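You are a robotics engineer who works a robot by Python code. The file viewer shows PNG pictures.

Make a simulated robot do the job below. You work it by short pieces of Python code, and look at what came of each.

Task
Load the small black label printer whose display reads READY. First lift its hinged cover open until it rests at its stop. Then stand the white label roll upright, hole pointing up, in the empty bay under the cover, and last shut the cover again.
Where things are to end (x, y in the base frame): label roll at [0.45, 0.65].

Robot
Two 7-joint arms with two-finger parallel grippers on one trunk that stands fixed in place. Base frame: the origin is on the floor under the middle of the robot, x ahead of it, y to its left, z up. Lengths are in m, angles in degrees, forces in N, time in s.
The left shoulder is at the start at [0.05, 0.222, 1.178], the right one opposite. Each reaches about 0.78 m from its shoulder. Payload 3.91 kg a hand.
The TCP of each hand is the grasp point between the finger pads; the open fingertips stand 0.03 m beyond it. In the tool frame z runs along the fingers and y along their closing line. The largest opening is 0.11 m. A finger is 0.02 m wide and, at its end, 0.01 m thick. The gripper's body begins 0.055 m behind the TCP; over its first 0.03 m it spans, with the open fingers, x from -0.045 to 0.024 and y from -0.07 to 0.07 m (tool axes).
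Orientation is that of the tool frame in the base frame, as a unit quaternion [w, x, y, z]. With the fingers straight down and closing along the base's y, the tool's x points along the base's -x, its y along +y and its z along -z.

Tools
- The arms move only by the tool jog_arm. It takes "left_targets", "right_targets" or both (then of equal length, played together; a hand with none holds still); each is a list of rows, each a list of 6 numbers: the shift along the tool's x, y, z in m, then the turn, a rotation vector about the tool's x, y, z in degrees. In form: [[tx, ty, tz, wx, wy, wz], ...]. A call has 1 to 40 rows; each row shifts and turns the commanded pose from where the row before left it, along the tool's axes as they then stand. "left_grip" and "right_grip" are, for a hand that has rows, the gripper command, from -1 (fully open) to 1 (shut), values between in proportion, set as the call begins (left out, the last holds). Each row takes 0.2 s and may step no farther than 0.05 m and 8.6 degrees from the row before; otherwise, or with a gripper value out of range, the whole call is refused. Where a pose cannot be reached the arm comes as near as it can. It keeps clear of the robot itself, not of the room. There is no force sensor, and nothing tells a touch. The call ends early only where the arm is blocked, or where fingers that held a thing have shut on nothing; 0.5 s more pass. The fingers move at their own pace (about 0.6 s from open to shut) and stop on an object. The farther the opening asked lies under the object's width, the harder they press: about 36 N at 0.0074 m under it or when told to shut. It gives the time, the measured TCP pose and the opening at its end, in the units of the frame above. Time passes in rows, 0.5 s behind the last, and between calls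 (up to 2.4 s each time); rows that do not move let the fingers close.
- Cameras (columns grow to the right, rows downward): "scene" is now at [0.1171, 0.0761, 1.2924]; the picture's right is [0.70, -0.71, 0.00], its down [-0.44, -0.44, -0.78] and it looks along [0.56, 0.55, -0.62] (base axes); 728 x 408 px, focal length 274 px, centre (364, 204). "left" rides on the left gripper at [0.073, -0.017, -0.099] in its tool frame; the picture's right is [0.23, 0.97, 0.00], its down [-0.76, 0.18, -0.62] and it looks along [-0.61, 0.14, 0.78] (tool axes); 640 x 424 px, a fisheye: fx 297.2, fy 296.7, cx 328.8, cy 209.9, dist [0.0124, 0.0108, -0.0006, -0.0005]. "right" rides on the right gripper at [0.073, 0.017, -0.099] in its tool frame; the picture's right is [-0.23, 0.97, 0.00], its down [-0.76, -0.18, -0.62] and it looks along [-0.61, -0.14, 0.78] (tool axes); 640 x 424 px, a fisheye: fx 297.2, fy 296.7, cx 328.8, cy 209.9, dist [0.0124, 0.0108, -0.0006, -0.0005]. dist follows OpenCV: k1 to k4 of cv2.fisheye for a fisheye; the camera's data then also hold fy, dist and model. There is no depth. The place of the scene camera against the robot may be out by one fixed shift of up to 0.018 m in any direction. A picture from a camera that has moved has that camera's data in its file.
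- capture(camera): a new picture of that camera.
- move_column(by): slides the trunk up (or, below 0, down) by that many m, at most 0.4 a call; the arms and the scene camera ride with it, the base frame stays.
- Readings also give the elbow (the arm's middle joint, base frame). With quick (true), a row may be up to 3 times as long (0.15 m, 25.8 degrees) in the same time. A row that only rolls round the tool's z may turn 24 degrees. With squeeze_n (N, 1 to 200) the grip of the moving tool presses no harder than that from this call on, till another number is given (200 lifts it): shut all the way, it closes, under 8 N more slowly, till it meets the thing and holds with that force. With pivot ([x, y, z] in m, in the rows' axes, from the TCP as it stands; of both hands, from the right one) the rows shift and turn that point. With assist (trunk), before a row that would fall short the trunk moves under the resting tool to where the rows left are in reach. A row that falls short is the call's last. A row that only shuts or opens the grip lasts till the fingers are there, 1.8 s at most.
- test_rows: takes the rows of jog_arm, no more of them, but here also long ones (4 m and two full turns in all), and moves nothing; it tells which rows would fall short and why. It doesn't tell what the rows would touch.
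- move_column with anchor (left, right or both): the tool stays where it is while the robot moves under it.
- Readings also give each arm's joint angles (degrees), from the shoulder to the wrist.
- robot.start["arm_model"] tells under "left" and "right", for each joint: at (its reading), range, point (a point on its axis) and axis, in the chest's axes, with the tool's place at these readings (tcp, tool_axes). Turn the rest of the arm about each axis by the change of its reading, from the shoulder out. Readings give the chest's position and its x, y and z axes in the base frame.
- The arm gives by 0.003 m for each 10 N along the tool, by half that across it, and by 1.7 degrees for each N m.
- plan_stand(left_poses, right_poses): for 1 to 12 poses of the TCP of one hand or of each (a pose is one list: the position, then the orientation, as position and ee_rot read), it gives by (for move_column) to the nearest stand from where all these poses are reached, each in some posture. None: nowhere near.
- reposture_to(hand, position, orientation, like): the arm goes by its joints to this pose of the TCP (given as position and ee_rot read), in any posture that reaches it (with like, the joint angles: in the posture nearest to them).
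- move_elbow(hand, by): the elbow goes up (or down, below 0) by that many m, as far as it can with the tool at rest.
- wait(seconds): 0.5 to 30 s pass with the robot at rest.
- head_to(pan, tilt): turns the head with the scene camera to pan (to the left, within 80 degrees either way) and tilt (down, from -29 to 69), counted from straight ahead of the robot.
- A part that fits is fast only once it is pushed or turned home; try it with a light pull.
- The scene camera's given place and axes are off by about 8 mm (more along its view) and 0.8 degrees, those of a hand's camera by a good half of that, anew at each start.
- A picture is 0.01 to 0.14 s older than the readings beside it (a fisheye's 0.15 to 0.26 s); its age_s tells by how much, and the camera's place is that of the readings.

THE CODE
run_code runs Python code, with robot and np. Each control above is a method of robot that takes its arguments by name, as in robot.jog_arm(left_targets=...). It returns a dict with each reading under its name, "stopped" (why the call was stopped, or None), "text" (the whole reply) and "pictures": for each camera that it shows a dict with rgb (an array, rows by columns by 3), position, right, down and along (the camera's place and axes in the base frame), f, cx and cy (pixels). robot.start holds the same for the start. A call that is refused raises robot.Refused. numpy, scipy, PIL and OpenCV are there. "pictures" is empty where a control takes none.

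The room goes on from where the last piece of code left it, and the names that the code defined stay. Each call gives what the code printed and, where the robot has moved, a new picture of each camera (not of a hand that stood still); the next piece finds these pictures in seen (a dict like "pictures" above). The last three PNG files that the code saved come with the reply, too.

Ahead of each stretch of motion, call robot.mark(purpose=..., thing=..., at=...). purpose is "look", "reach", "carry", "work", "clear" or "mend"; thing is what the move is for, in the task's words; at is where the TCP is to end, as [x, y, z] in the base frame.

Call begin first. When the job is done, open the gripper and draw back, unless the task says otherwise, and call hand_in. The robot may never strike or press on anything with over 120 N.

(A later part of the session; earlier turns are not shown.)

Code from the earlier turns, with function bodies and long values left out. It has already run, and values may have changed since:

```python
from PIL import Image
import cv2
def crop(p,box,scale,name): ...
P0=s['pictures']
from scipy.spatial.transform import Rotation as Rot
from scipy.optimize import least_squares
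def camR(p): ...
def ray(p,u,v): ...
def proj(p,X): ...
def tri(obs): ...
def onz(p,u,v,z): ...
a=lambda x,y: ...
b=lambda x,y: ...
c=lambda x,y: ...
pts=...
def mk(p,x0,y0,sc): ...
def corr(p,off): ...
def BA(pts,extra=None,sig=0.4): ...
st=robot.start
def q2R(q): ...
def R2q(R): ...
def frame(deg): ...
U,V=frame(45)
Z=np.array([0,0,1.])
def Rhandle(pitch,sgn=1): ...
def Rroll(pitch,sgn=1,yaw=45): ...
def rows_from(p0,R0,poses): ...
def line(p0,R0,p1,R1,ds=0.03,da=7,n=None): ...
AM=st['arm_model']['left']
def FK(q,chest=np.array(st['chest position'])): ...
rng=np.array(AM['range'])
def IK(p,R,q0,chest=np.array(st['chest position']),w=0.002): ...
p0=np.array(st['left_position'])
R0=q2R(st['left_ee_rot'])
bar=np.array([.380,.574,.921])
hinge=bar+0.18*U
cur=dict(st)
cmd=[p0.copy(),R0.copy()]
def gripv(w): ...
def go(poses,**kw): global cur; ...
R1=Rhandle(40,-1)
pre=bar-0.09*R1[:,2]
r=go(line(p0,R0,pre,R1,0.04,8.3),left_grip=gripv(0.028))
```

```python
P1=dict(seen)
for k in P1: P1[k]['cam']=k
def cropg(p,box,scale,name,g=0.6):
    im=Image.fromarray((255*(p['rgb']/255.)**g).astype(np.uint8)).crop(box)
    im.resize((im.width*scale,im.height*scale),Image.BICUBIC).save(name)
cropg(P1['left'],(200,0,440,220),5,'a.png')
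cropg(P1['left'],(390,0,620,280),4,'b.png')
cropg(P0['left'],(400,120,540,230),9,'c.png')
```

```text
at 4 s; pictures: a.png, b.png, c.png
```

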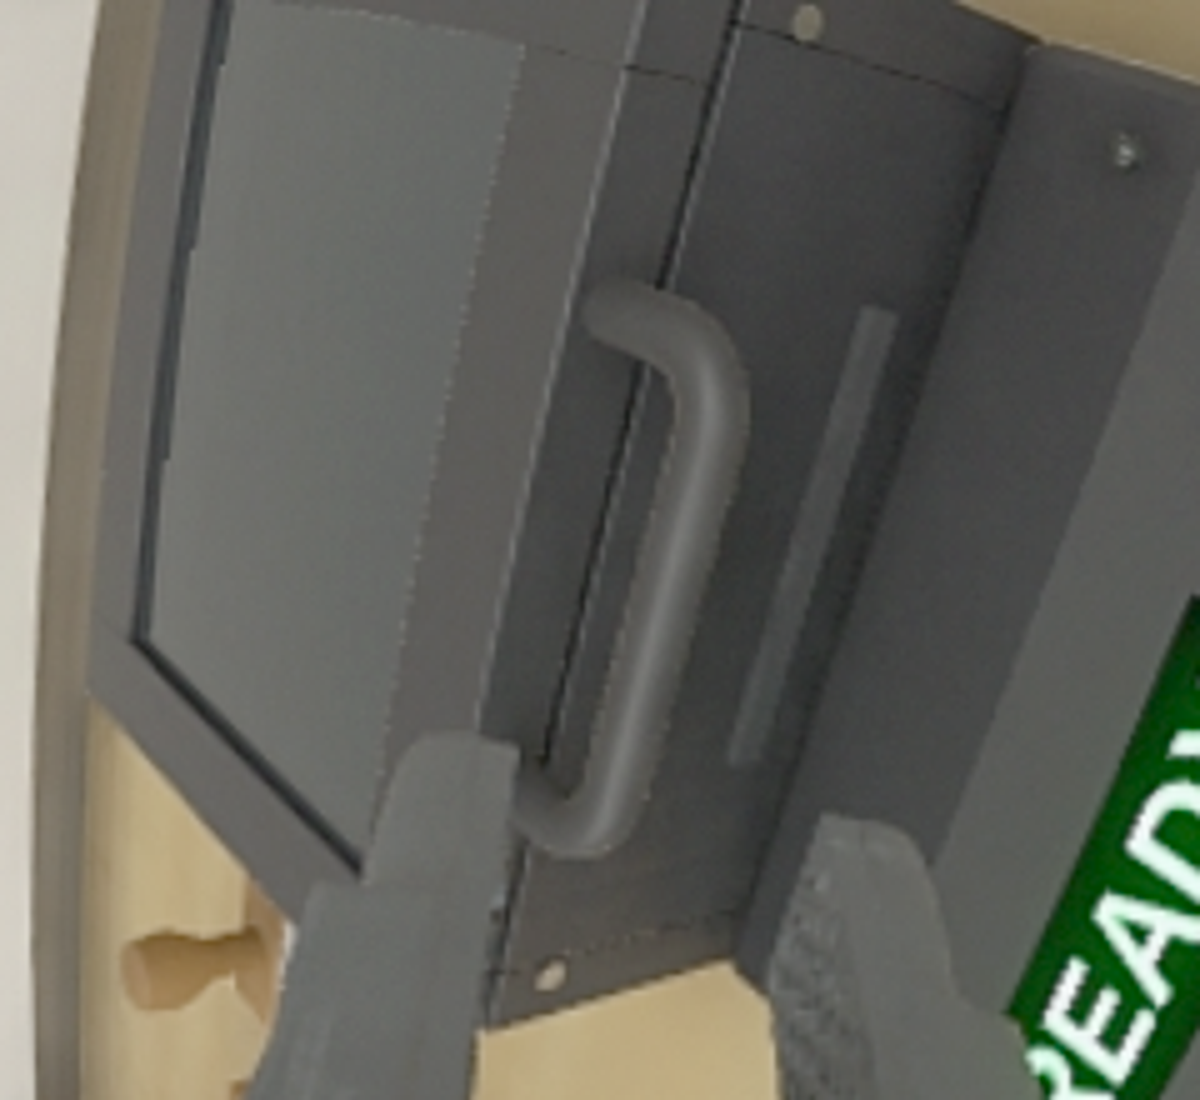

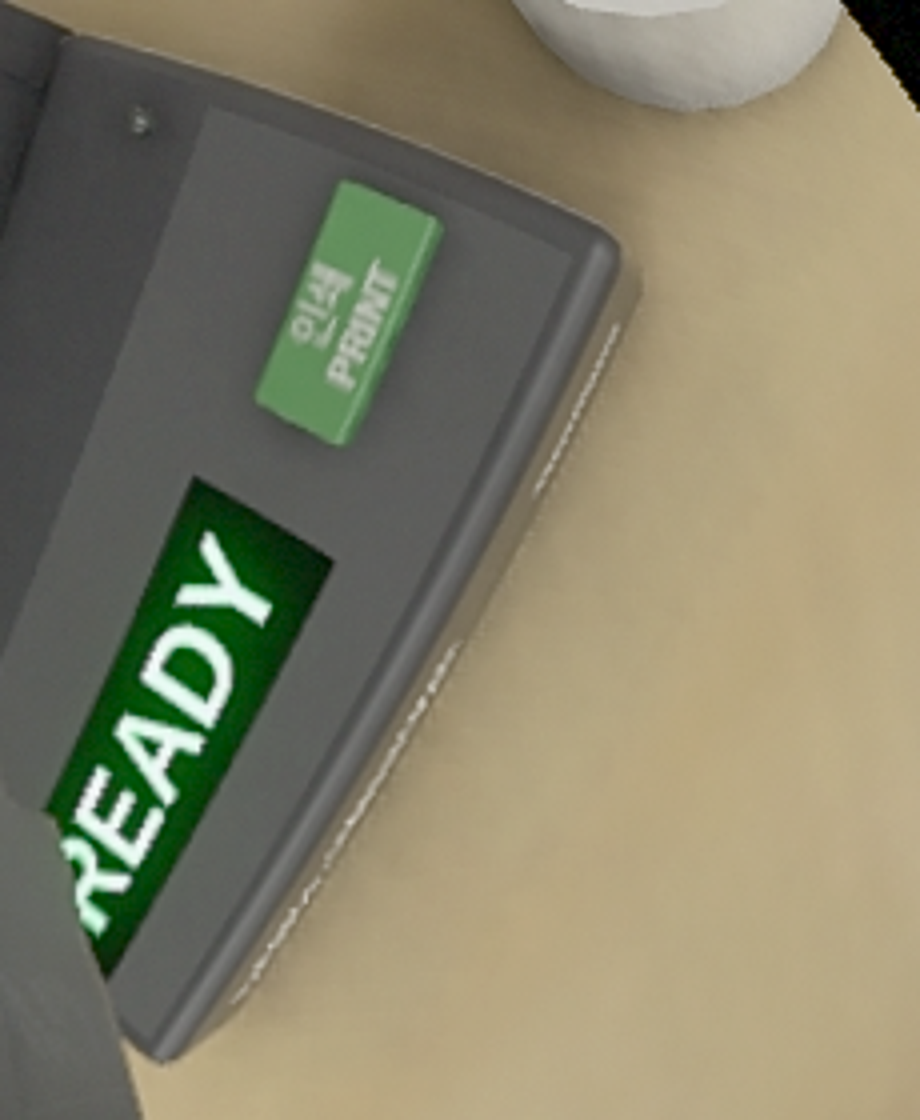

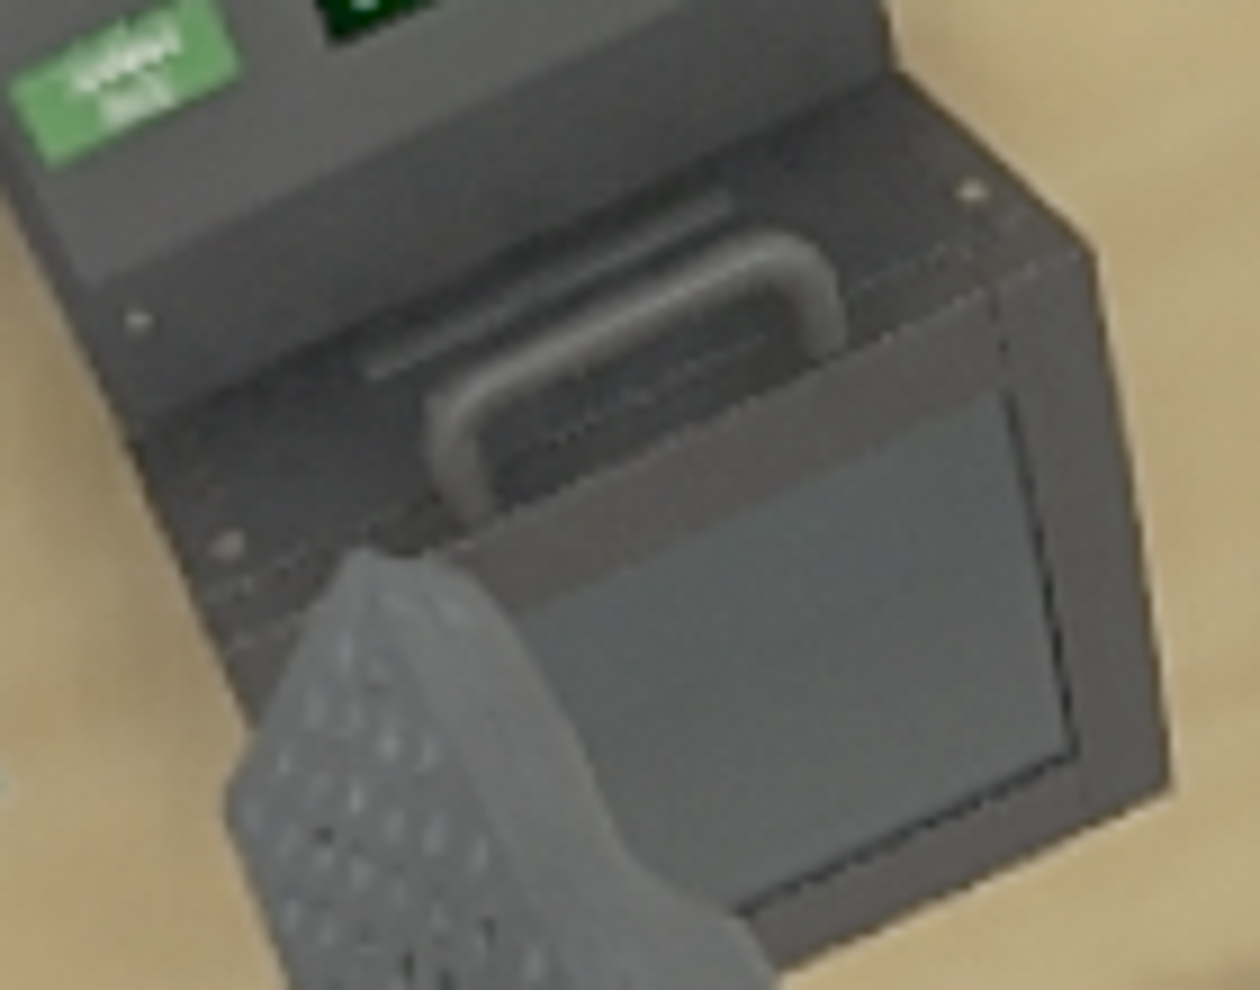

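```python
d=mk(P1['left'],200,0,5);e=mk(P1['left'],390,0,4);b3=mk(P0['left'],400,120,9)
pts['screwR']=[a(706,390),b3(229,546),c(618,590),d(807,23)]
pts['screwL']=[a(225,390),b3(972,190),d(551,975)]
pts['screwdeck']=[a(697,540),b3(138,320),c(505,476),d(1125,151)]
pts['lidBL']=[a(291,119),b3(1174,791),d(86,688)]
pts['btn']=[a(627,634),b(420,368),c(469,329),e(346,311)]
pts['dispBR']=[a(516,609),b(534,351),c(553,268),e(195,476)]
pts['dispFR']=[a(504,673),b(505,275),c(513,205),e(335,561)]
pts['winBL']=[a(330,146),b3(1080,757),d(133,644)]
pts['slotR']=[a(598,469),b3(362,368),d(880,310)]
pts['slotL']=[a(358,469),b3(736,197),d(741,764)]
pts['handleR']=[a(566,337),d(606,313)]
pts.pop('handleL')
off,X=BA(pts)
uvz=lambda p:np.array([p@U,p@V,p[2]])
for k in X: print(k,uvz(X[k]))
print('target',uvz(np.array([.45,.65,0])))
# fingertips as a check
Lc=corr(P1['left'],off);pm=np.array(cur['left_position']);Rm=q2R(cur['left_ee_rot'])
for y in (-.014,.014):
    for x in (-.005,0.005): print(y,x,(proj(Lc,pm+Rm@[x,y,.03])[0]+.5-[200,0])*5,(proj(P1['left'],pm+Rm@[x,y,.03])[0]+.5-[200,0])*5)
```

```text
cost 39.19907641710784
scene [-0.0008  0.0046 -0.0087] [-0.2851  0.3279  0.0343]
left [ 0.0008 -0.0008  0.0016] [ 0.3792 -0.157  -0.3368]
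right [0.0012 0.0051 0.0008] [-0.0631  0.0846  0.4364]
rolltop [0.4458 0.4101 0.8541] [0.0017 0.0018 0.004 ] [[0.1, 0.2], [-0.0, 0.0], [0.2, -0.0]]
btn [0.3892 0.4937 0.8441] [0.0011 0.0016 0.0034] [[0.3, 0.0], [-0.3, 0.1], [0.1, 0.0], [-0.1, 0.2]]
lidFL [0.3352 0.6724 0.9193] [0.0012 0.0029 0.0032] [[-0.3, -0.5], [-0.3, -0.1]]
lidBL [0.4449 0.781  0.92  ] [0.0018 0.0038 0.003 ] [[-0.3, -0.4], [0.2, -0.5], [0.1, -0.4]]
lidBR [0.5827 0.6375 0.92  ] [0.0025 0.0038 0.0032] [[-0.3, 0.1], [-0.2, 0.1]]
screwR [0.4665 0.5389 0.886 ] [0.0017 0.0021 0.0034] [[0.0, 0.4], [0.1, -0.1], [0.3, 0.1], [0.0, -0.1]]
screwL [0.3402 0.6618 0.8885] [0.0009 0.0024 0.003 ] [[0.1, 0.4], [-0.1, -0.2], [-0.2, -0.0]]
screwdeck [0.4417 0.5194 0.8419] [0.0015 0.0019 0.0036] [[0.1, -0.3], [0.4, 0.2], [-0.0, 0.4], [0.3, 0.1]]
baseFR [0.3859 0.4456 0.8018] [0.0014 0.002  0.0041] [[-0.0, -0.1], [0.0, -0.0], [-0.1, -0.0]]
baseFL [0.247  0.5821 0.8044] [0.001  0.0028 0.0044] [[0.1, -0.0], [0.0, -0.0]]
card1_FL [0.5591 0.5194 0.7987] [0.0025 0.0027 0.0044] [[0.3, -0.2], [0.0, 0.1], [0.0, -0.4]]
card1_BL [0.5983 0.559  0.7989] [0.0027 0.0029 0.0044] [[0.2, 0.5], [0.2, 0.2], [0.0, -0.0]]
card1_FR [0.6212 0.4572 0.7988] [0.0029 0.0025 0.0044] [[-0.2, -0.4], [-0.1, 0.0], [-0.2, -0.1]]
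handleR [0.4283 0.5691 0.9145] [0.0041 0.0067 0.0067] [[-0.3, 0.0], [0.0, -0.1]]
card1_BR [0.66   0.4964 0.7989] [0.0032 0.0027 0.0044] [[0.1, 0.5], [0.2, -0.0], [0.0, 0.2]]
card2_FL [0.6369 0.4409 0.7988] [0.003  0.0024 0.0044] [[0.6, -0.3], [0.2, -0.1], [-0.1, -0.3]]
card2_BL [0.6758 0.4792 0.7988] [0.0033 0.0027 0.0044] [[0.7, 0.7], [0.2, 0.2], [0.4, -0.1]]
card2_FR [0.6993 0.3795 0.7987] [0.0036 0.0024 0.0044] [[-0.2, -0.6], [-0.3, -0.2]]
card2_BR [0.7387 0.4186 0.7988] [0.0039 0.0026 0.0044] [[0.1, 0.3], [0.2, 0.1]]
card1_chip [0.5915 0.5275 0.7988] [0.0027 0.0028 0.0044] [[0.3, -0.1], [0.0, 0.0], [0.1, -0.2]]
card2_chip [0.669  0.4486 0.7987] [0.0032 0.0025 0.0044] [[0.3, -0.1], [0.0, -0.1], [0.2, -0.0]]
off_FR [0.6522 0.174  0.9094] [0.0037 0.0018 0.0043] [[-0.4, -0.2], [-0.3, -0.1], [-0.1, 0.1]]
off_BR [0.6727 0.1939 0.9095] [0.0039 0.0019 0.0043] [[-0.9, -0.1], [-0.2, 0.1], [-0.4, 0.1]]
off_FL [0.588  0.2379 0.9095] [0.0032 0.0017 0.0043] [[0.1, 0.0], [0.1, -0.0]]
off_BL [0.6089 0.2581 0.9095] [0.0033 0.0018 0.0043] [[0.0, 0.2], [0.0, 0.1]]
gbtn [0.6002 0.1514 0.9147] [0.0035 0.0017 0.0045] [[0.1, 0.2], [-0.0, 0.0], [0.2, 0.0]]
rbtn [0.566  0.1875 0.9144] [0.0033 0.0016 0.0045] [[0.0, -0.0], [0.0, -0.0]]
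IN [0.5501 0.3386 0.8399] [0.0026 0.0018 0.0044] [[-0.0, 0.1], [-0.0, 0.1], [0.0, -0.1]]
dispBR [0.3707 0.5352 0.8412] [0.001  0.0019 0.0035] [[-0.0, 0.2], [0.0, 0.1], [0.0, 0.9], [0.1, 0.2]]
dispFR [0.3472 0.5112 0.8428] [0.0009 0.0016 0.0033] [[-0.5, -0.2], [-0.8, 0.6], [-0.4, -0.4], [-0.1, 0.1]]
winBL [0.4444 0.749  0.9181] [0.0017 0.0037 0.003 ] [[-0.0, -0.0], [0.3, -0.5], [-0.1, -0.3]]
slotR [0.4338 0.5671 0.8539] [0.0019 0.003  0.0045] [[0.0, -0.2], [0.2, 0.2], [0.2, 0.0]]
slotL [0.37   0.6337 0.8513] [0.001  0.0028 0.0036] [[-0.1, 0.3], [-0.3, -0.3], [-0.3, -0.1]]
rolltop [ 0.6053 -0.0252  0.8541]
btn [0.6243 0.0738 0.8441]
lidFL [0.7125 0.2384 0.9193]
lidBL [0.8669 0.2376 0.92  ]
lidBR [0.8628 0.0387 0.92  ]
screwR [0.7109 0.0512 0.886 ]
screwL [0.7085 0.2274 0.8885]
screwdeck [0.6796 0.0549 0.8419]
baseFR [0.5879 0.0422 0.8018]
baseFL [0.5863 0.2369 0.8044]
card1_FL [ 0.7626 -0.0281  0.7987]
card1_BL [ 0.8183 -0.0278  0.7989]
card1_FR [ 0.7625 -0.1159  0.7988]
handleR [0.7053 0.0995 0.9145]
card1_BR [ 0.8177 -0.1157  0.7989]
card2_FL [ 0.7621 -0.1386  0.7988]
card2_BL [ 0.8167 -0.1391  0.7988]
card2_FR [ 0.7628 -0.2261  0.7987]
card2_BR [ 0.8183 -0.2264  0.7988]
card1_chip [ 0.7913 -0.0452  0.7988]
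card2_chip [ 0.7903 -0.1559  0.7987]
off_FR [ 0.5843 -0.3381  0.9094]
off_BR [ 0.6128 -0.3385  0.9095]
off_FL [ 0.584  -0.2475  0.9095]
off_BL [ 0.613  -0.2481  0.9095]
gbtn [ 0.5315 -0.3173  0.9147]
rbtn [ 0.5328 -0.2676  0.9144]
IN [ 0.6284 -0.1495  0.8399]
dispBR [0.6405 0.1163 0.8412]
dispFR [0.607  0.1159 0.8428]
winBL [0.8439 0.2154 0.9181]
slotR [0.7077 0.0942 0.8539]
slotL [0.7097 0.1865 0.8513]
target [0.7778 0.1414 0.    ]
-0.014 -0.005 [503.0347 871.9808] [506.9778 856.8527]
-0.014 0.005 [521.4963 786.6461] [525.1094 772.1827]
0.014 -0.005 [771.0622 926.0526] [772.2442 909.0094]
0.014 0.005 [798.7923 844.7833] [799.41   828.3429]
at 4 s; pictures: none, as the robot has not moved
```

```python
W=lambda u,v,z:u*U+v*V+z*Z
def fitline(obs):
    A=[];B=[]
    for p,uv in obs:
        o,dd=ray(corr(p,off),*uv);o=uvz(o);dd=uvz(dd);n=np.array([dd[2],-dd[0]]);n/=np.linalg.norm(n)
        w=0.2/np.linalg.norm(o-[.68,.14,.915])
        A.append(n*w);B.append(n@o[[0,2]]*w)
    A=np.array(A);B=np.array(B);x=np.linalg.lstsq(A,B,rcond=None)[0];return x,A@x-B
barobs=[d(708,450),d(668,600),d(626,760),b3(520,362),b3(620,315),b3(720,267),a(447,377),c(785,378)]
print('bar',*fitline(barobs))
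edge=[d(627,66),d(560,350),d(490,680),b3(520,513),b3(760,397),b3(990,289),a(447,320)]
print('edge',*fitline(edge))
for zz in (.912,.914,.916): print(zz,[uvz(onz(corr(p,off),*uv,zz))[:2] for p,uv in barobs])
for zz in (.92,): print(zz,[uvz(onz(corr(p,off),*uv,zz))[:2] for p,uv in edge])
def onu(p,uv,u):
    o,dd=ray(corr(p,off),*uv);return uvz(o+dd*(u-o@U)/(dd@U))
for o in (d(627,66),d(718,88),d(606,313),d(626,430),d(547,750),d(490,680),d(807,23),d(551,975),d(480,1032)): print(onu(*o,0.709))
print('back edge',[uvz(onz(corr(p,off),*uv,.92))[:2] for p,uv in (d(168,10),d(122,300),d(95,560),b3(790,972),b3(1000,873),a(500,119))])
def overlay(p,Ps,box,sc,name,g=0.6):
    im=Image.fromarray((255*(p['rgb']/255.)**g).astype(np.uint8)).crop(box)
    im=np.array(im.resize((im.width*sc,im.height*sc),Image.BICUBIC))
    for uv in proj(corr(p,off),np.array(Ps)):
        cv2.circle(im,(int((uv[0]+.5-box[0])*sc),int((uv[1]+.5-box[1])*sc)),2,(255,0,0),-1)
    Image.fromarray(im).save(name)
x,_=fitline(barobs)
overlay(P1['left'],[W(x[0],v,x[1]) for v in np.linspace(.098,.178,9)]+[W(u,v,x[1]) for v in (.098,.178) for u in np.linspace(x[0],.709,5)]+[W(u,v,.92) for u in (.709,.865) for v in np.linspace(.038,.238,21)],(200,0,440,220),5,'a.png')
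```

```text
bar [0.6819 0.9112] [ 0.     -0.0001 -0.0003  0.0002  0.0002  0.0002  0.0005  0.0002]
edge [0.7122 0.9155] [ 0.0003 -0.     -0.0005  0.0001 -0.      0.0002  0.0005]
0.912 [array([0.6811, 0.1119]), array([0.6809, 0.1345]), array([0.6806, 0.1606]), array([0.6818, 0.1182]), array([0.682 , 0.1402]), array([0.682 , 0.1626]), array([0.684 , 0.1378]), array([0.6819, 0.1364])]
0.914 [array([0.6792, 0.1112]), array([0.6789, 0.1335]), array([0.6787, 0.1592]), array([0.6804, 0.1178]), array([0.6806, 0.1398]), array([0.6806, 0.162 ]), array([0.6811, 0.1369]), array([0.6796, 0.1349])]
0.916 [array([0.6772, 0.1105]), array([0.677 , 0.1325]), array([0.6767, 0.1579]), array([0.679 , 0.1175]), array([0.6792, 0.1394]), array([0.6792, 0.1615]), array([0.6782, 0.1361]), array([0.6773, 0.1334])]
0.92 [array([0.7072, 0.0643]), array([0.7066, 0.1059]), array([0.7058, 0.1589]), array([0.7088, 0.1065]), array([0.7085, 0.1606]), array([0.7092, 0.2141]), array([0.7084, 0.1411])]
[0.709  0.0643 0.9185]
[0.709  0.0645 0.9015]
[0.709  0.1004 0.9113]
[0.709  0.1187 0.9019]
[0.709  0.1759 0.902 ]
[0.709  0.1608 0.9174]
[0.709  0.0513 0.888 ]
[0.709  0.228  0.8877]
[0.709  0.2377 0.9026]
back edge [array([0.8628, 0.0699]), array([0.8653, 0.137 ]), array([0.8665, 0.2026]), array([0.867 , 0.1325]), array([0.8671, 0.1888]), array([0.8638, 0.1483])]
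at 4 s; pictures: a.png
```

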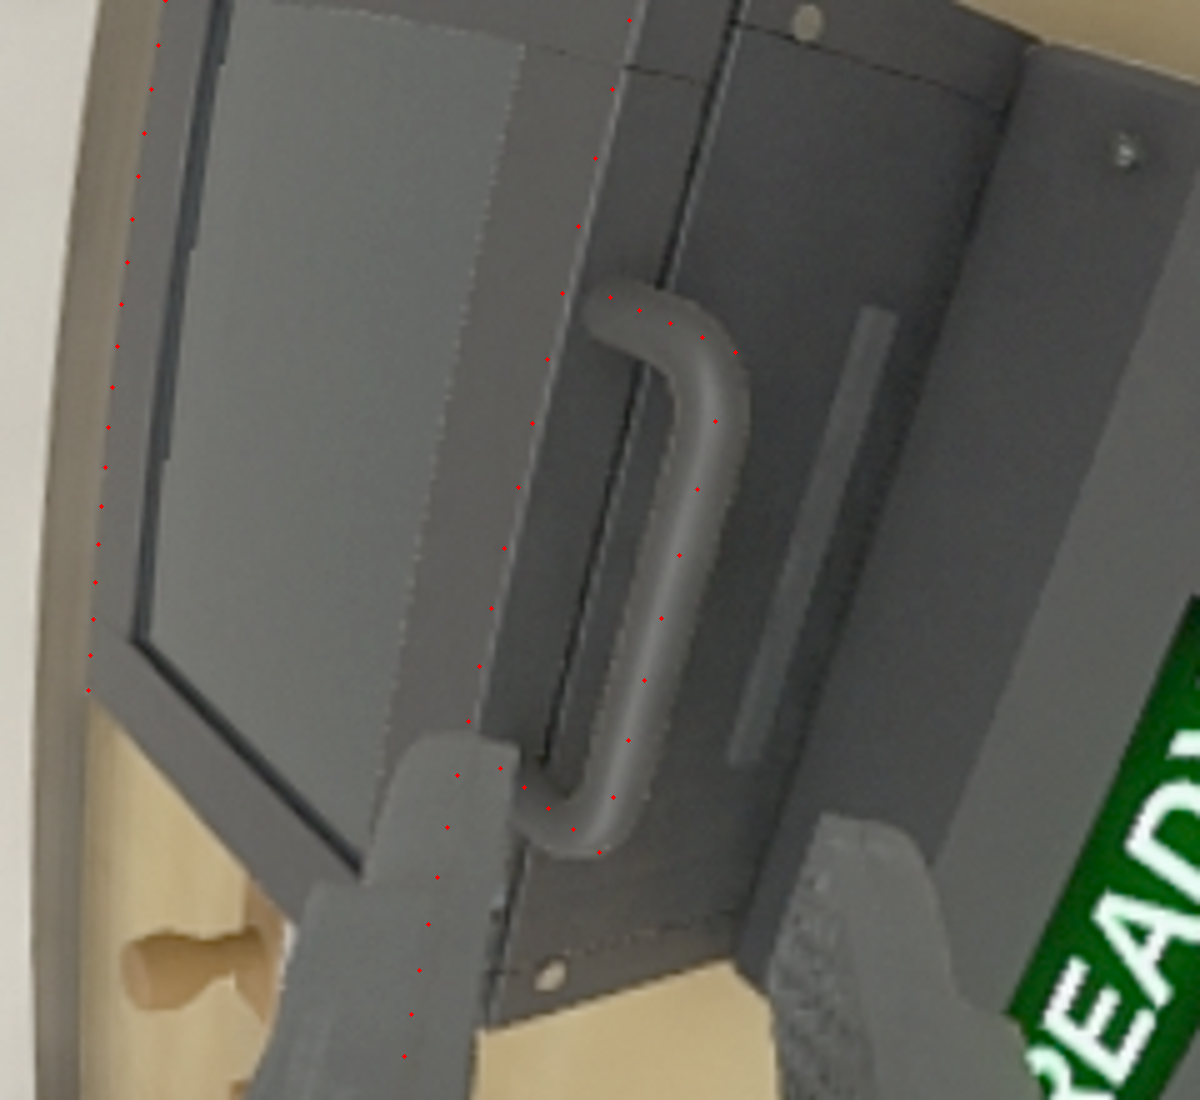

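```python
bar=W(.682,.139,.911)
g=bar-0.017*R1[:,2]
robot.mark(purpose='reach',thing='hinged cover of the label printer',at=g.tolist())
poses=[(bar-k*R1[:,2]+(pre-(bar-.09*R1[:,2]))*f,R1) for k,f in ((.072,.5),(.054,0),(.038,0),(.025,0),(.017,0))]
print(robot.test_rows(left_targets=rows_from(*cmd,poses))['text'])
r=go(poses)
```

```text
every row is in reach
time: 5.3
left_position: [0.3745, 0.5709, 0.921]
left_ee_rot: [-0.39, 0.838, -0.345, 0.163]
left_width: 0.0279
left_joint angles: [-18.5, 41.0, 30.3, 112.7, -163.9, 68.8, -49.8]
left_elbow: [-0.0015, 0.4241, 0.9659]
right_position: [0.3413, 0.0182, 1.223]
right_ee_rot: [0.0, 0.0, 1.0, 0.0]
right_width: 0.1101
right_joint angles: [117.5, 9.9, -76.3, 89.7, -61.8, 106.8, -92.6]
right_elbow: [0.313, -0.2526, 1.3199]
left joints allow a turn about the tool's z of: [160.0, -220.0]
trunk travel left (down, up): [-0.42, 0.062]
chest position: [0.0003, -0.0007, 1.1789]
chest axes: [[1.0, 0.0, 0.0], [0.0, 1.0, 0.0], [0.0, 0.0, 1.0]]
head pan, tilt: [44.6, 38.5]
err [-0.0003 -0.0004 -0.0009] [ 0.0109  0.0453 -0.2677]
at 5 s; pictures: scene, left
```

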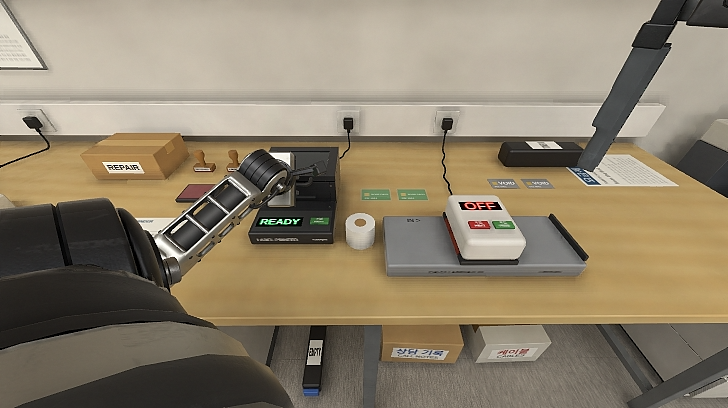

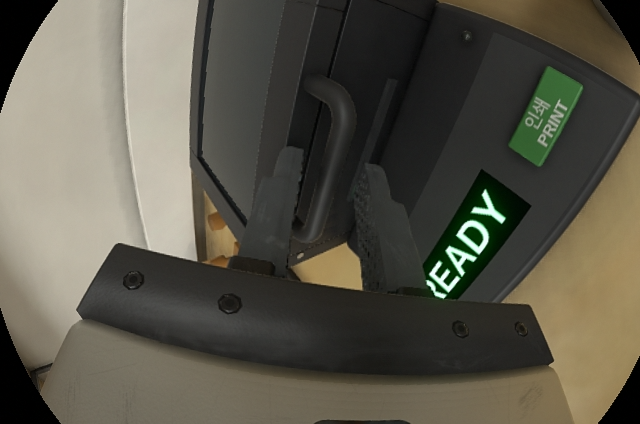

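```python
def keep():
    P=dict(seen)
    for k in P: P[k]['cam']=k
    return P
P2=keep()
overlay(P2['left'],[W(.682,v,.911) for v in np.linspace(.099,.179,9)]+[W(u,v,.911) for v in (.1,.178) for u in np.linspace(.682,.709,5)]+[W(u,v,.918) for u in (.7095,.869) for v in np.linspace(.038,.238,21)]+[X[k] for k in ('screwL','screwdeck','dispBR','dispFR','btn','winBL')],(180,0,560,290),4,'a.png')
```

```text
at 5 s; pictures: a.png
```

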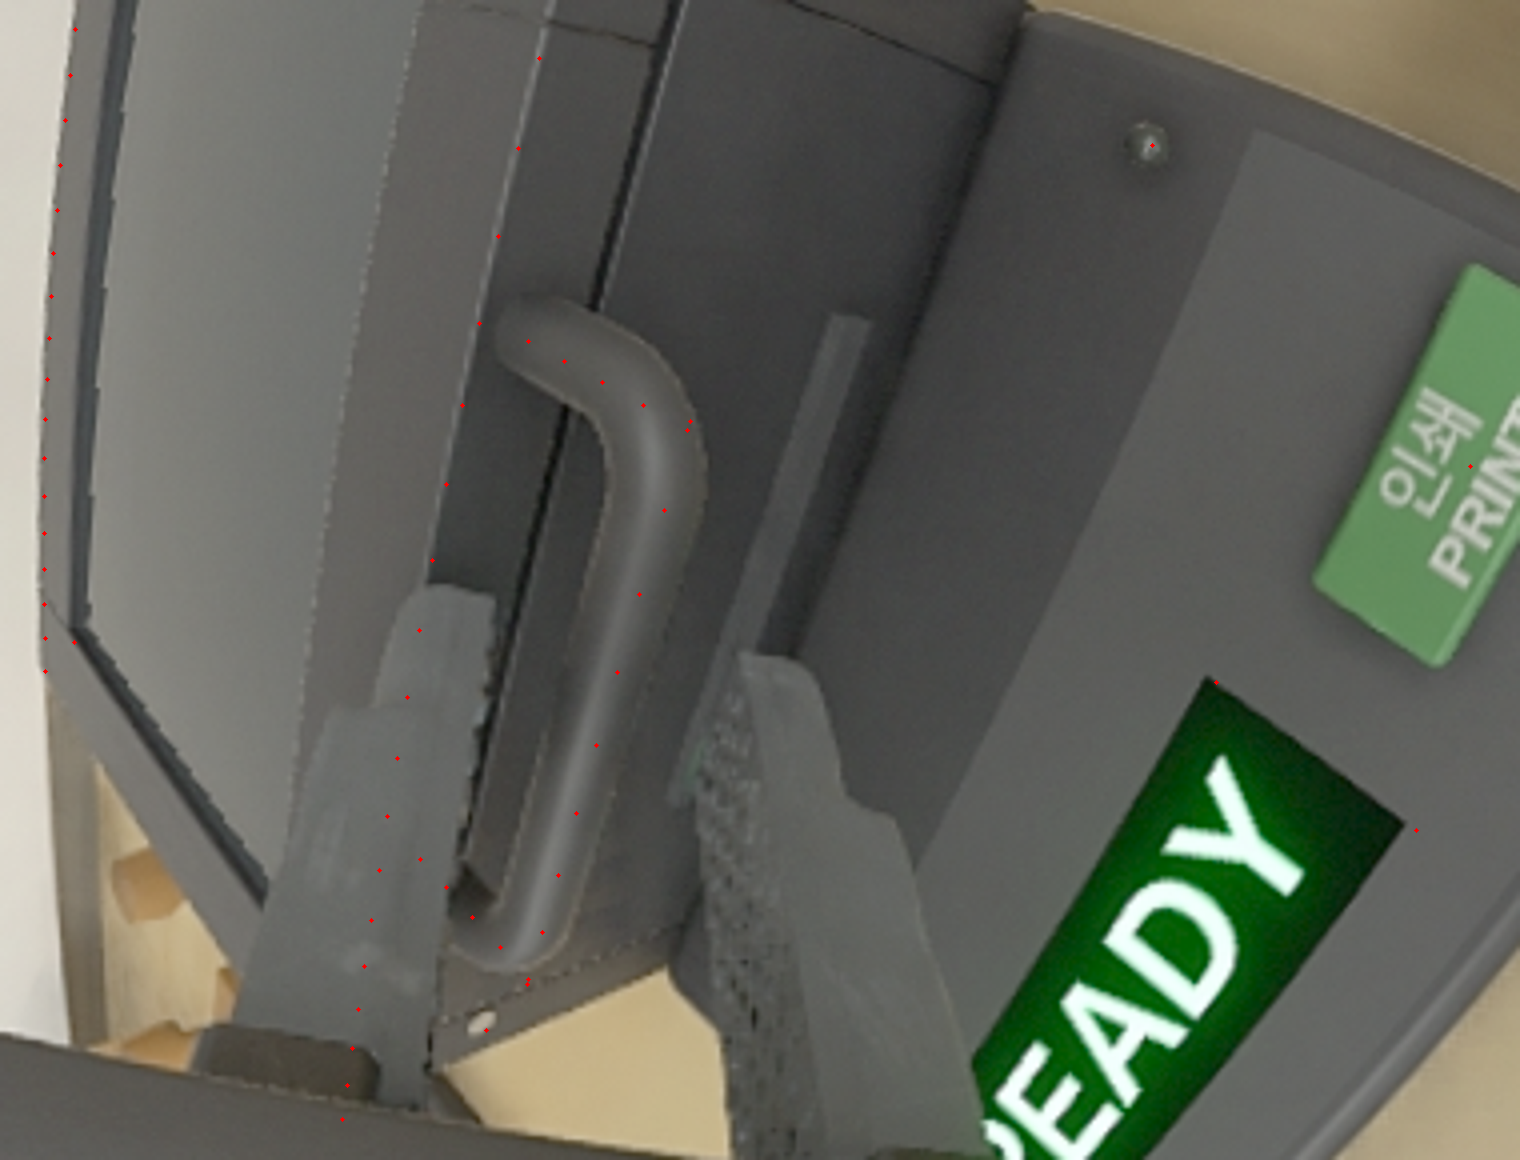

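```python
H=np.array([.868,.903]);B0=np.array([.682,.911])
def lidpt(P,t,H_=None):
    H_=H if H_ is None else H_
    c_,s_=np.cos(np.radians(t)),np.sin(np.radians(t));q=np.array(P)-H_
    return H_+np.array([c_*q[0]+s_*q[1],-s_*q[0]+c_*q[1]])
def arcpose(t,pitch,back=0.017):
    R=Rhandle(pitch,-1);q=lidpt(B0,t);return (W(q[0],.139,q[1])-back*R[:,2],R)
poses=[arcpose(t,40) for t in (2,6,11,17,23,29,35,41,47,52,55)]
print(robot.test_rows(left_targets=rows_from(*cmd,poses))['text'])
robot.mark(purpose='work',thing='hinged cover of the label printer',at=poses[-1][0].tolist())
r=go([tuple(cmd)],left_grip=1,squeeze_n=10)
if 0.005<r['left_width']<0.015: r=go(poses)
```

```text
every row is in reach
time: 6.9
left_position: [0.3761, 0.5707, 0.9219]
left_ee_rot: [-0.392, 0.837, -0.344, 0.164]
left_width: 0.0098
left_joint angles: [-18.4, 40.9, 30.3, 112.7, -164.2, 68.5, -49.6]
left_elbow: [-0.0015, 0.4241, 0.9659]
right_position: [0.3413, 0.0182, 1.2229]
right_ee_rot: [0.0, 0.0, 1.0, 0.0]
right_width: 0.1101
right_joint angles: [117.5, 9.9, -76.3, 89.7, -61.8, 106.8, -92.6]
right_elbow: [0.313, -0.2526, 1.3199]
left joints allow a turn about the tool's z of: [160.0, -220.0]
trunk travel left (down, up): [-0.42, 0.062]
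chest position: [0.0004, -0.0007, 1.179]
chest axes: [[1.0, 0.0, -0.0001], [0.0, 1.0, 0.0], [0.0001, 0.0, 1.0]]
head pan, tilt: [44.6, 38.5]
err [ 0.0013 -0.0006 -0.    ] [ 0.3059  0.0356 -0.3317]
time: 9.5
left_position: [0.4351, 0.6308, 1.0711]
left_ee_rot: [-0.389, 0.838, -0.348, 0.162]
left_width: 0.0098
left_joint angles: [4.1, 65.3, 23.6, 97.3, -145.1, 79.0, -53.5]
left_elbow: [0.0783, 0.4967, 1.0628]
right_position: [0.3411, 0.0181, 1.2231]
right_ee_rot: [0.0, 0.0, 1.0, 0.0]
right_width: 0.1101
right_joint angles: [117.6, 9.9, -76.2, 89.6, -61.7, 106.9, -92.6]
right_elbow: [0.3109, -0.2523, 1.3222]
left joints allow a turn about the tool's z of: [130.0, -240.0]
trunk travel left (down, up): [-0.42, 0.062]
chest position: [0.0001, -0.0007, 1.1783]
chest axes: [[1.0, 0.0, 0.0002], [0.0, 1.0, 0.0], [-0.0002, 0.0, 1.0]]
head pan, tilt: [44.6, 38.5]
err [-0.0004 -0.0012  0.0002] [-0.1803  0.1233  0.0463]
at 10 s; pictures: scene, left
```

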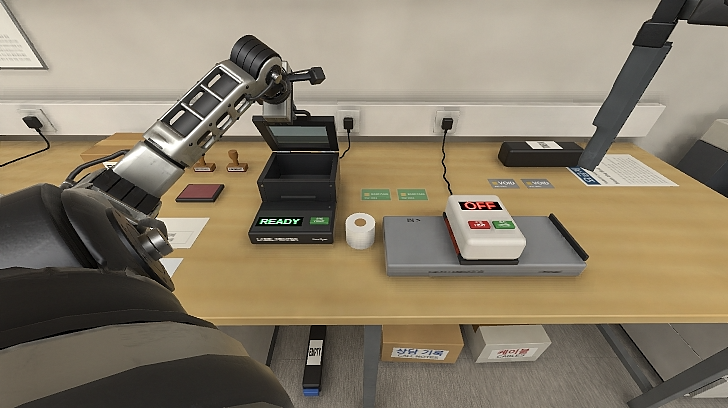

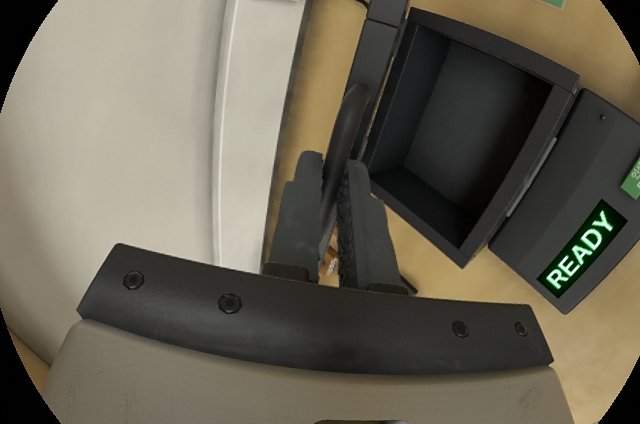

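```python
P3=keep()
def lidmodel(t):
    L=[]
    def add(u,z,v): q=lidpt([u,z],t);L.append(W(q[0],v,q[1]))
    for v in np.linspace(.099,.179,9): add(.682,.911,v)
    for v in (.1,.178):
        for u in np.linspace(.682,.709,5): add(u,.911,v)
    for z in (.902,.918):
        for v in np.linspace(.038,.238,21): add(.7095,z,v)
    for v in (.038,.238):
        for u in np.linspace(.7095,.869,9): add(u,.902,v)
    return L
fixed=[X[k] for k in ('screwL','screwR','screwdeck','dispBR','dispFR','btn')]+[W(u,v,.901) for u in (.7095,.869) for v in (.038,.238)]
overlay(P3['left'],lidmodel(55)+fixed,(260,0,640,320),4,'a.png',0.5)
overlay(P3['scene'],lidmodel(55)+fixed,(230,90,400,260),7,'b.png',0.5)
```

```text
at 10 s; pictures: a.png, b.png
```

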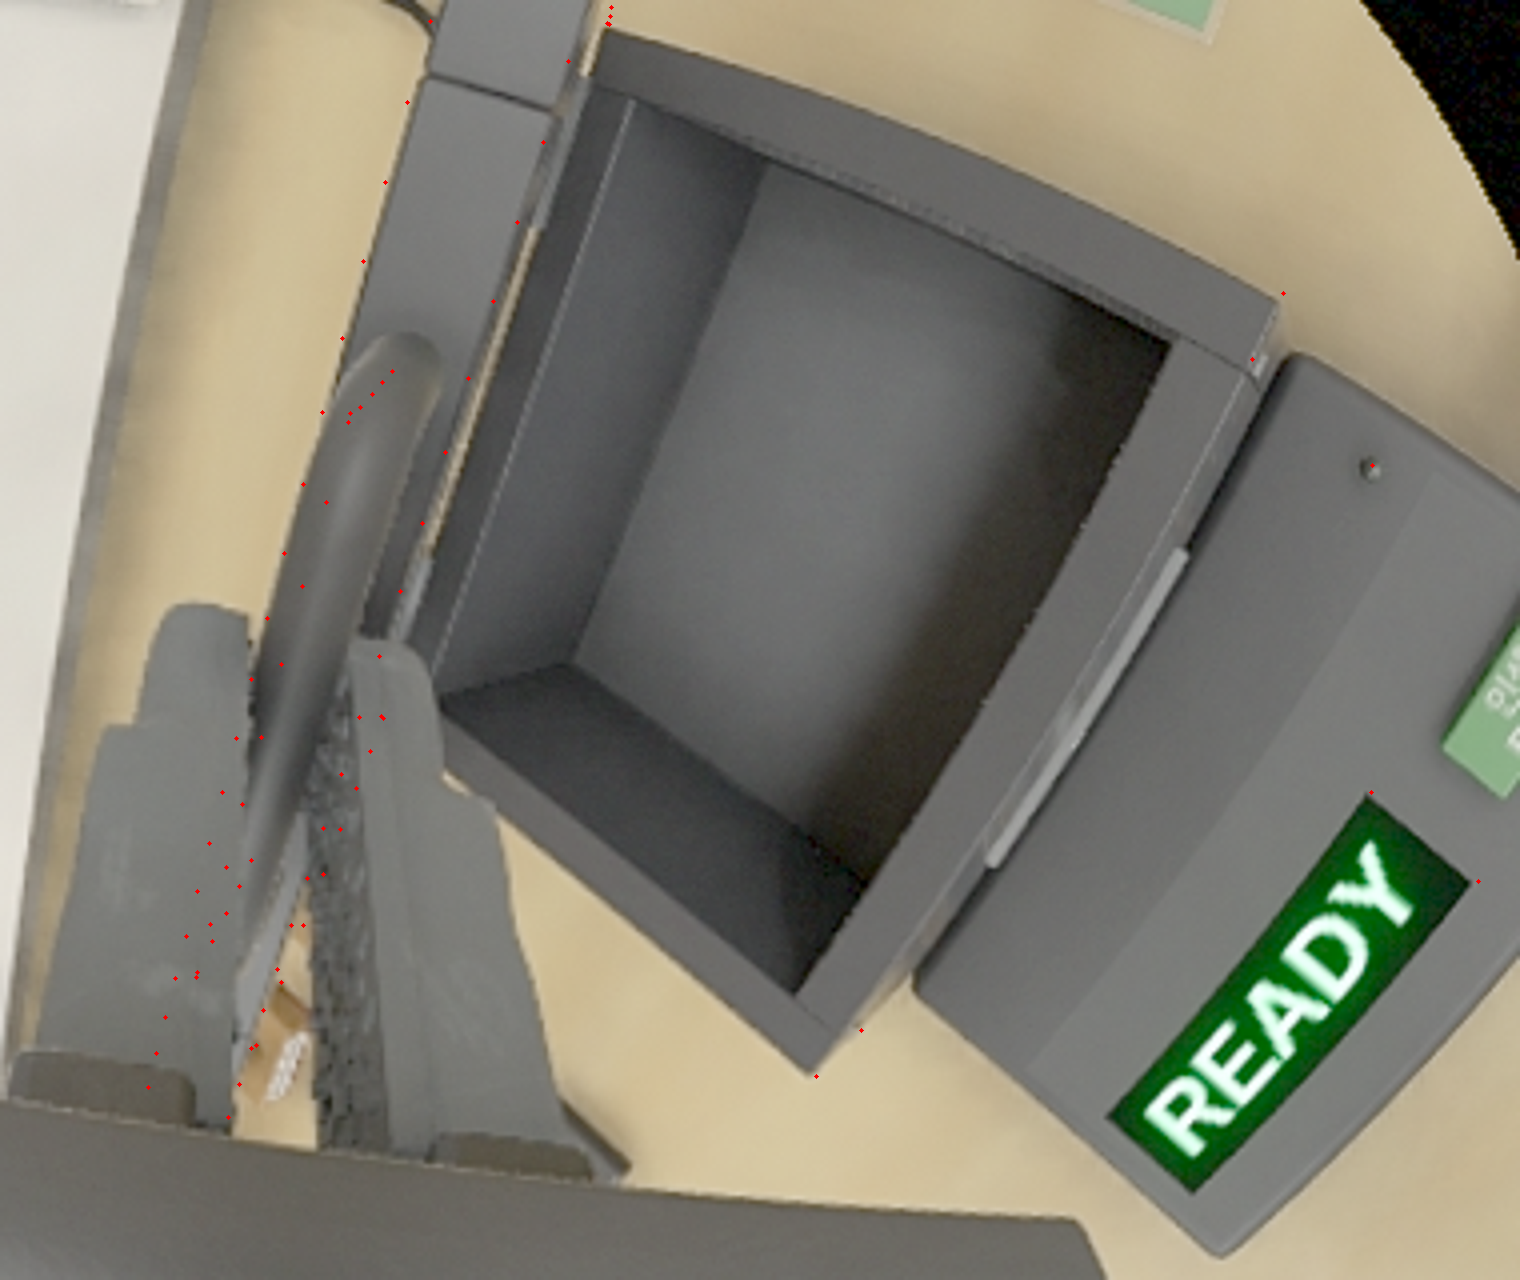

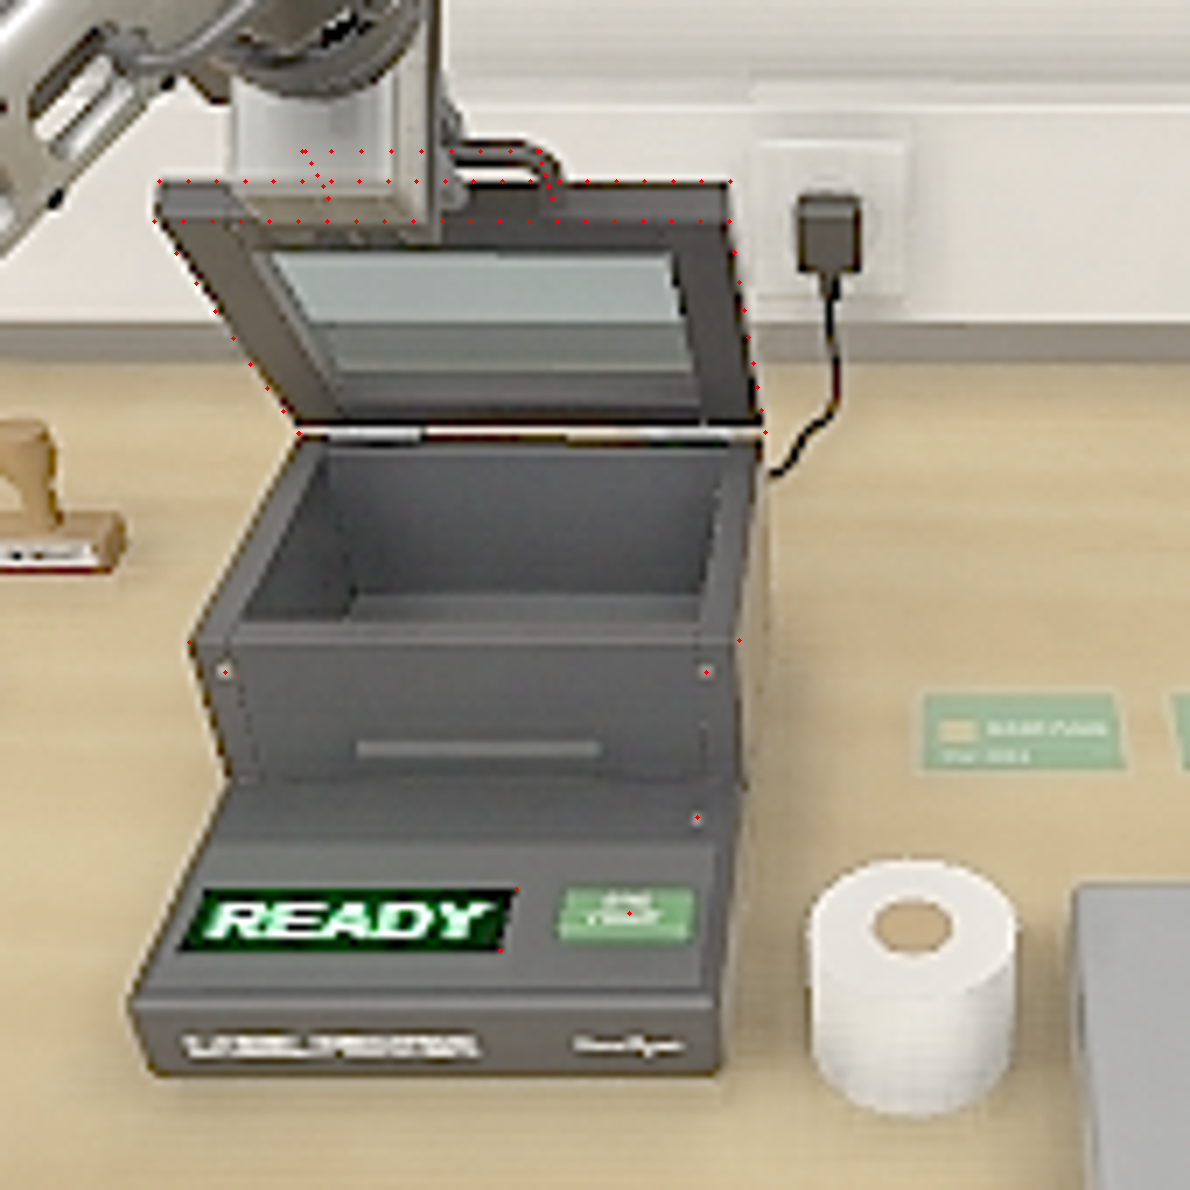

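```python
f3=mk(P3['left'],260,0,4);s3=mk(P3['scene'],230,90,7);f2=mk(P2['left'],180,0,4)
pts['screwdeck']+=[f3(1370,468),f2(1146,144)]
pts['dispBR']+=[f3(1367,794),f2(1209,675)]
pts['dispFR']+=[f3(1473,883),f2(1407,824)]
pts['screwL']+=[f2(482,1022)]
pts['winBL']+=[f2(70,632)]
pts['card1_FL']+=[f3(1210,44)]
pts['dispBL']=[f3(1107,1116),s3(205,889),b(787,233)]
pts['dispFL']=[f3(1195,1194),s3(177,952),b(763,158)]
pts['rimFL']=[f3(810,1074),s3(190,642)]
pts['rimFR']=[f3(1278,300),s3(737,642)]
pts['rimBR']=[f3(607,30),s3(762,438)]
pts['inFL']=[f3(795,994),s3(238,622)]
pts['inFR']=[f3(1175,337),s3(700,622)]
pts['inBR']=[f3(634,101),s3(724,453)]
pts['inBL']=[f3(430,700),s3(323,453)]
pts['floorBL']=[f3(570,662),s3(358,594)]
off,X=BA(pts)
for k in X:
    if not k.startswith(('card2','off')): print(k,uvz(X[k]))
print('hinge',*fitline([f3(565,140),f3(543,205),f3(415,595),s3(375,434),s3(680,434)]))
print('bar',*fitline([f3(349,500),f3(320,600),s3(490,155)]),lidpt(B0,55))
print('lidfront top',*fitline([f3(425,75),f3(365,280),s3(650,183)]),lidpt([.7095,.918],55))
```

```text
cost 64.21728922650738
scene [-0.0008  0.0046 -0.0088] [-0.3118  0.3086 -0.191 ]
left [0.0026 0.001  0.0017] [ 0.5514 -0.2782 -0.6906]
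right [0.0011 0.0069 0.0011] [-0.0983  0.1707  0.1215]
rolltop [0.4458 0.4102 0.8535] [0.0013 0.0016 0.0033] [[0.1, 0.2], [-0.0, -0.0], [0.2, 0.1]]
btn [0.3884 0.4931 0.8438] [0.0008 0.0013 0.003 ] [[0.2, 0.1], [-0.4, -0.1], [0.1, -0.0], [-0.1, 0.1]]
lidFL [0.3336 0.6704 0.9201] [0.001  0.0023 0.003 ] [[-0.3, -0.8], [-0.3, -0.1]]
lidBL [0.4423 0.7779 0.9211] [0.0012 0.0028 0.0028] [[-0.3, -0.6], [0.2, -0.3], [0.2, -0.3]]
lidBR [0.58   0.6357 0.9209] [0.002  0.0032 0.003 ] [[-0.3, 0.0], [-0.2, 0.1]]
screwR [0.4657 0.5388 0.8856] [0.0014 0.0017 0.003 ] [[-0.0, 0.4], [0.1, -0.1], [0.3, 0.2], [0.0, -0.1]]
screwL [0.3395 0.6632 0.8866] [0.0006 0.0017 0.0026] [[-0.1, 0.4], [0.3, 0.1], [-0.5, -0.7], [0.4, 0.3]]
screwdeck [0.4412 0.5197 0.8409] [0.0007 0.0012 0.0026] [[0.0, -0.2], [0.5, 0.2], [-0.0, 0.5], [0.0, 0.3], [-0.0, -0.1], [0.2, -0.1]]
baseFR [0.3855 0.4451 0.8013] [0.0011 0.0017 0.0034] [[-0.0, -0.1], [0.0, -0.1], [-0.1, 0.0]]
baseFL [0.2462 0.581  0.8037] [0.0009 0.0024 0.004 ] [[-0.0, 0.0], [-0.0, 0.0]]
card1_FL [0.5565 0.5186 0.7994] [0.001  0.0012 0.003 ] [[-0.0, -0.1], [0.0, -0.3], [0.1, -0.9], [-0.1, -0.4]]
card1_BL [0.5965 0.5583 0.7994] [0.0015 0.0017 0.003 ] [[0.1, 0.6], [0.1, 0.2], [0.0, -0.0]]
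card1_FR [0.6201 0.4571 0.7993] [0.0016 0.0015 0.003 ] [[-0.3, -0.4], [-0.2, 0.1], [-0.2, -0.1]]
handleR [0.4271 0.5688 0.9142] [0.0039 0.0062 0.0063] [[-0.4, 0.0], [0.0, -0.1]]
card1_BR [0.6586 0.4962 0.7994] [0.0017 0.0016 0.003 ] [[0.1, 0.5], [0.2, 0.0], [0.0, 0.2]]
card2_FL [0.6359 0.4408 0.7993] [0.0017 0.0015 0.003 ] [[0.6, -0.3], [0.2, -0.0], [-0.0, -0.4]]
card2_BL [0.6745 0.4791 0.7994] [0.0018 0.0016 0.003 ] [[0.6, 0.7], [0.1, 0.2], [0.4, -0.2]]
card2_FR [0.6986 0.3798 0.7992] [0.002  0.0015 0.003 ] [[-0.2, -0.6], [-0.3, -0.2]]
card2_BR [0.7377 0.4189 0.7994] [0.0022 0.0016 0.003 ] [[0.0, 0.3], [0.1, 0.2]]
card1_chip [0.59   0.527  0.7993] [0.0015 0.0016 0.003 ] [[0.2, -0.1], [-0.0, 0.1], [0.1, -0.2]]
card2_chip [0.668  0.4486 0.7993] [0.0018 0.0015 0.003 ] [[0.2, -0.0], [-0.0, -0.1], [0.2, -0.1]]
off_FR [0.6539 0.1748 0.9092] [0.0023 0.0013 0.0033] [[-0.3, -0.3], [-0.2, -0.2], [-0.1, 0.2]]
off_BR [0.6743 0.1948 0.9093] [0.0024 0.0014 0.0033] [[-0.9, -0.1], [-0.2, 0.0], [-0.5, 0.2]]
off_FL [0.5892 0.2386 0.9093] [0.002  0.0013 0.0033] [[0.2, -0.0], [0.1, -0.1]]
off_BL [0.61   0.2589 0.9093] [0.0021 0.0013 0.0033] [[0.0, 0.1], [0.0, 0.0]]
gbtn [0.6018 0.152  0.9146] [0.0023 0.0013 0.0036] [[0.2, 0.1], [0.1, -0.1], [0.2, 0.0]]
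rbtn [0.5676 0.1881 0.9141] [0.0023 0.0013 0.0037] [[0.2, -0.1], [0.1, -0.1]]
IN [0.5504 0.3389 0.8396] [0.0018 0.0015 0.0036] [[-0.0, 0.1], [-0.0, 0.1], [0.0, -0.1]]
dispBR [0.3703 0.5359 0.839 ] [0.0007 0.0012 0.0026] [[-0.1, 0.4], [0.1, 0.1], [-0.1, 1.0], [-0.3, -0.0], [-0.0, -0.2], [0.3, 0.3]]
dispFR [0.3466 0.512  0.8403] [0.0007 0.0012 0.0026] [[-0.7, 0.2], [-0.5, 0.4], [-0.5, -0.5], [-0.9, 0.0], [0.1, -0.1], [0.2, 0.1]]
winBL [0.4439 0.7479 0.9185] [0.0011 0.0023 0.0026] [[0.3, -0.4], [0.1, 0.3], [-0.2, -1.3], [0.5, 1.3]]
slotR [0.4329 0.5668 0.8536] [0.0017 0.0026 0.0042] [[-0.0, -0.2], [0.2, 0.3], [0.2, 0.0]]
slotL [0.3689 0.633  0.851 ] [0.0008 0.0025 0.0034] [[-0.2, 0.2], [-0.2, -0.2], [-0.2, -0.1]]
dispBL [0.293  0.6136 0.8394] [0.0007 0.0013 0.0027] [[-0.1, 0.1], [0.3, 0.1], [0.1, 0.0]]
dispFL [0.2699 0.5897 0.8407] [0.0007 0.0013 0.0027] [[-0.2, 0.1], [0.5, -0.1], [-0.2, -0.2]]
rimFL [0.3333 0.6715 0.8989] [0.0008 0.0014 0.0028] [[0.0, -0.0], [-0.0, -0.0]]
rimFR [0.4735 0.5296 0.8996] [0.0008 0.0012 0.0029] [[0.0, -0.0], [-0.1, 0.0]]
rimBR [0.5878 0.6436 0.8971] [0.0016 0.0017 0.0035] [[0.0, 0.1], [0.4, -0.1]]
inFL [0.3535 0.6724 0.8973] [0.0008 0.0015 0.0029] [[-0.1, 0.1], [0.3, 0.1]]
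inFR [0.4729 0.5512 0.8985] [0.0008 0.0012 0.0029] [[0.0, -0.1], [-0.4, 0.1]]
inBR [0.5674 0.6446 0.8972] [0.0014 0.0017 0.0034] [[-0.0, 0.1], [0.5, -0.1]]
inBL [0.4459 0.7656 0.8965] [0.0007 0.0024 0.0033] [[-0.0, 0.1], [0.1, 0.1]]
floorBL [0.4468 0.766  0.8256] [0.0007 0.0023 0.0035] [[0.1, -0.1], [-0.2, -0.1]]
rolltop [ 0.6053 -0.0252  0.8535]
btn [0.6233 0.0741 0.8438]
lidFL [0.7099 0.2381 0.9201]
lidBL [0.8628 0.2373 0.9211]
lidBR [0.8596 0.0394 0.9209]
screwR [0.7103 0.0517 0.8856]
screwL [0.7091 0.2289 0.8866]
screwdeck [0.6795 0.0555 0.8409]
baseFR [0.5873 0.0421 0.8013]
baseFL [0.585  0.2367 0.8037]
card1_FL [ 0.7602 -0.0268  0.7994]
card1_BL [ 0.8166 -0.0271  0.7994]
card1_FR [ 0.7617 -0.1153  0.7993]
handleR [0.7042 0.1002 0.9142]
card1_BR [ 0.8166 -0.1148  0.7994]
card1_chip [ 0.7898 -0.0446  0.7993]
gbtn [ 0.533  -0.3181  0.9146]
rbtn [ 0.5343 -0.2684  0.9141]
IN [ 0.6289 -0.1496  0.8396]
dispBR [0.6408 0.117  0.839 ]
dispFR [0.6071 0.1169 0.8403]
winBL [0.8427 0.215  0.9185]
slotR [0.7069 0.0946 0.8536]
slotL [0.7085 0.1867 0.851 ]
dispBL [0.641  0.2267 0.8394]
dispFL [0.6078 0.2261 0.8407]
rimFL [0.7104 0.2391 0.8989]
rimFR [0.7093 0.0397 0.8996]
rimBR [0.8707 0.0395 0.8971]
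inFL [0.7254 0.2255 0.8973]
inFR [0.7241 0.0553 0.8985]
inBR [0.857  0.0546 0.8972]
inBL [0.8567 0.2261 0.8965]
floorBL [0.8576 0.2257 0.8256]
hinge [0.8728 0.8973] [-0.0002  0.0001  0.0001 -0.      0.    ]
bar [0.7629 1.0597] [ 0. -0. -0.] [0.7679 1.06  ]
lidfront top [0.7863 1.0413] [-0.0001  0.0001 -0.    ] [0.7894 1.0414]
at 10 s; pictures: none, as the robot has not moved
```

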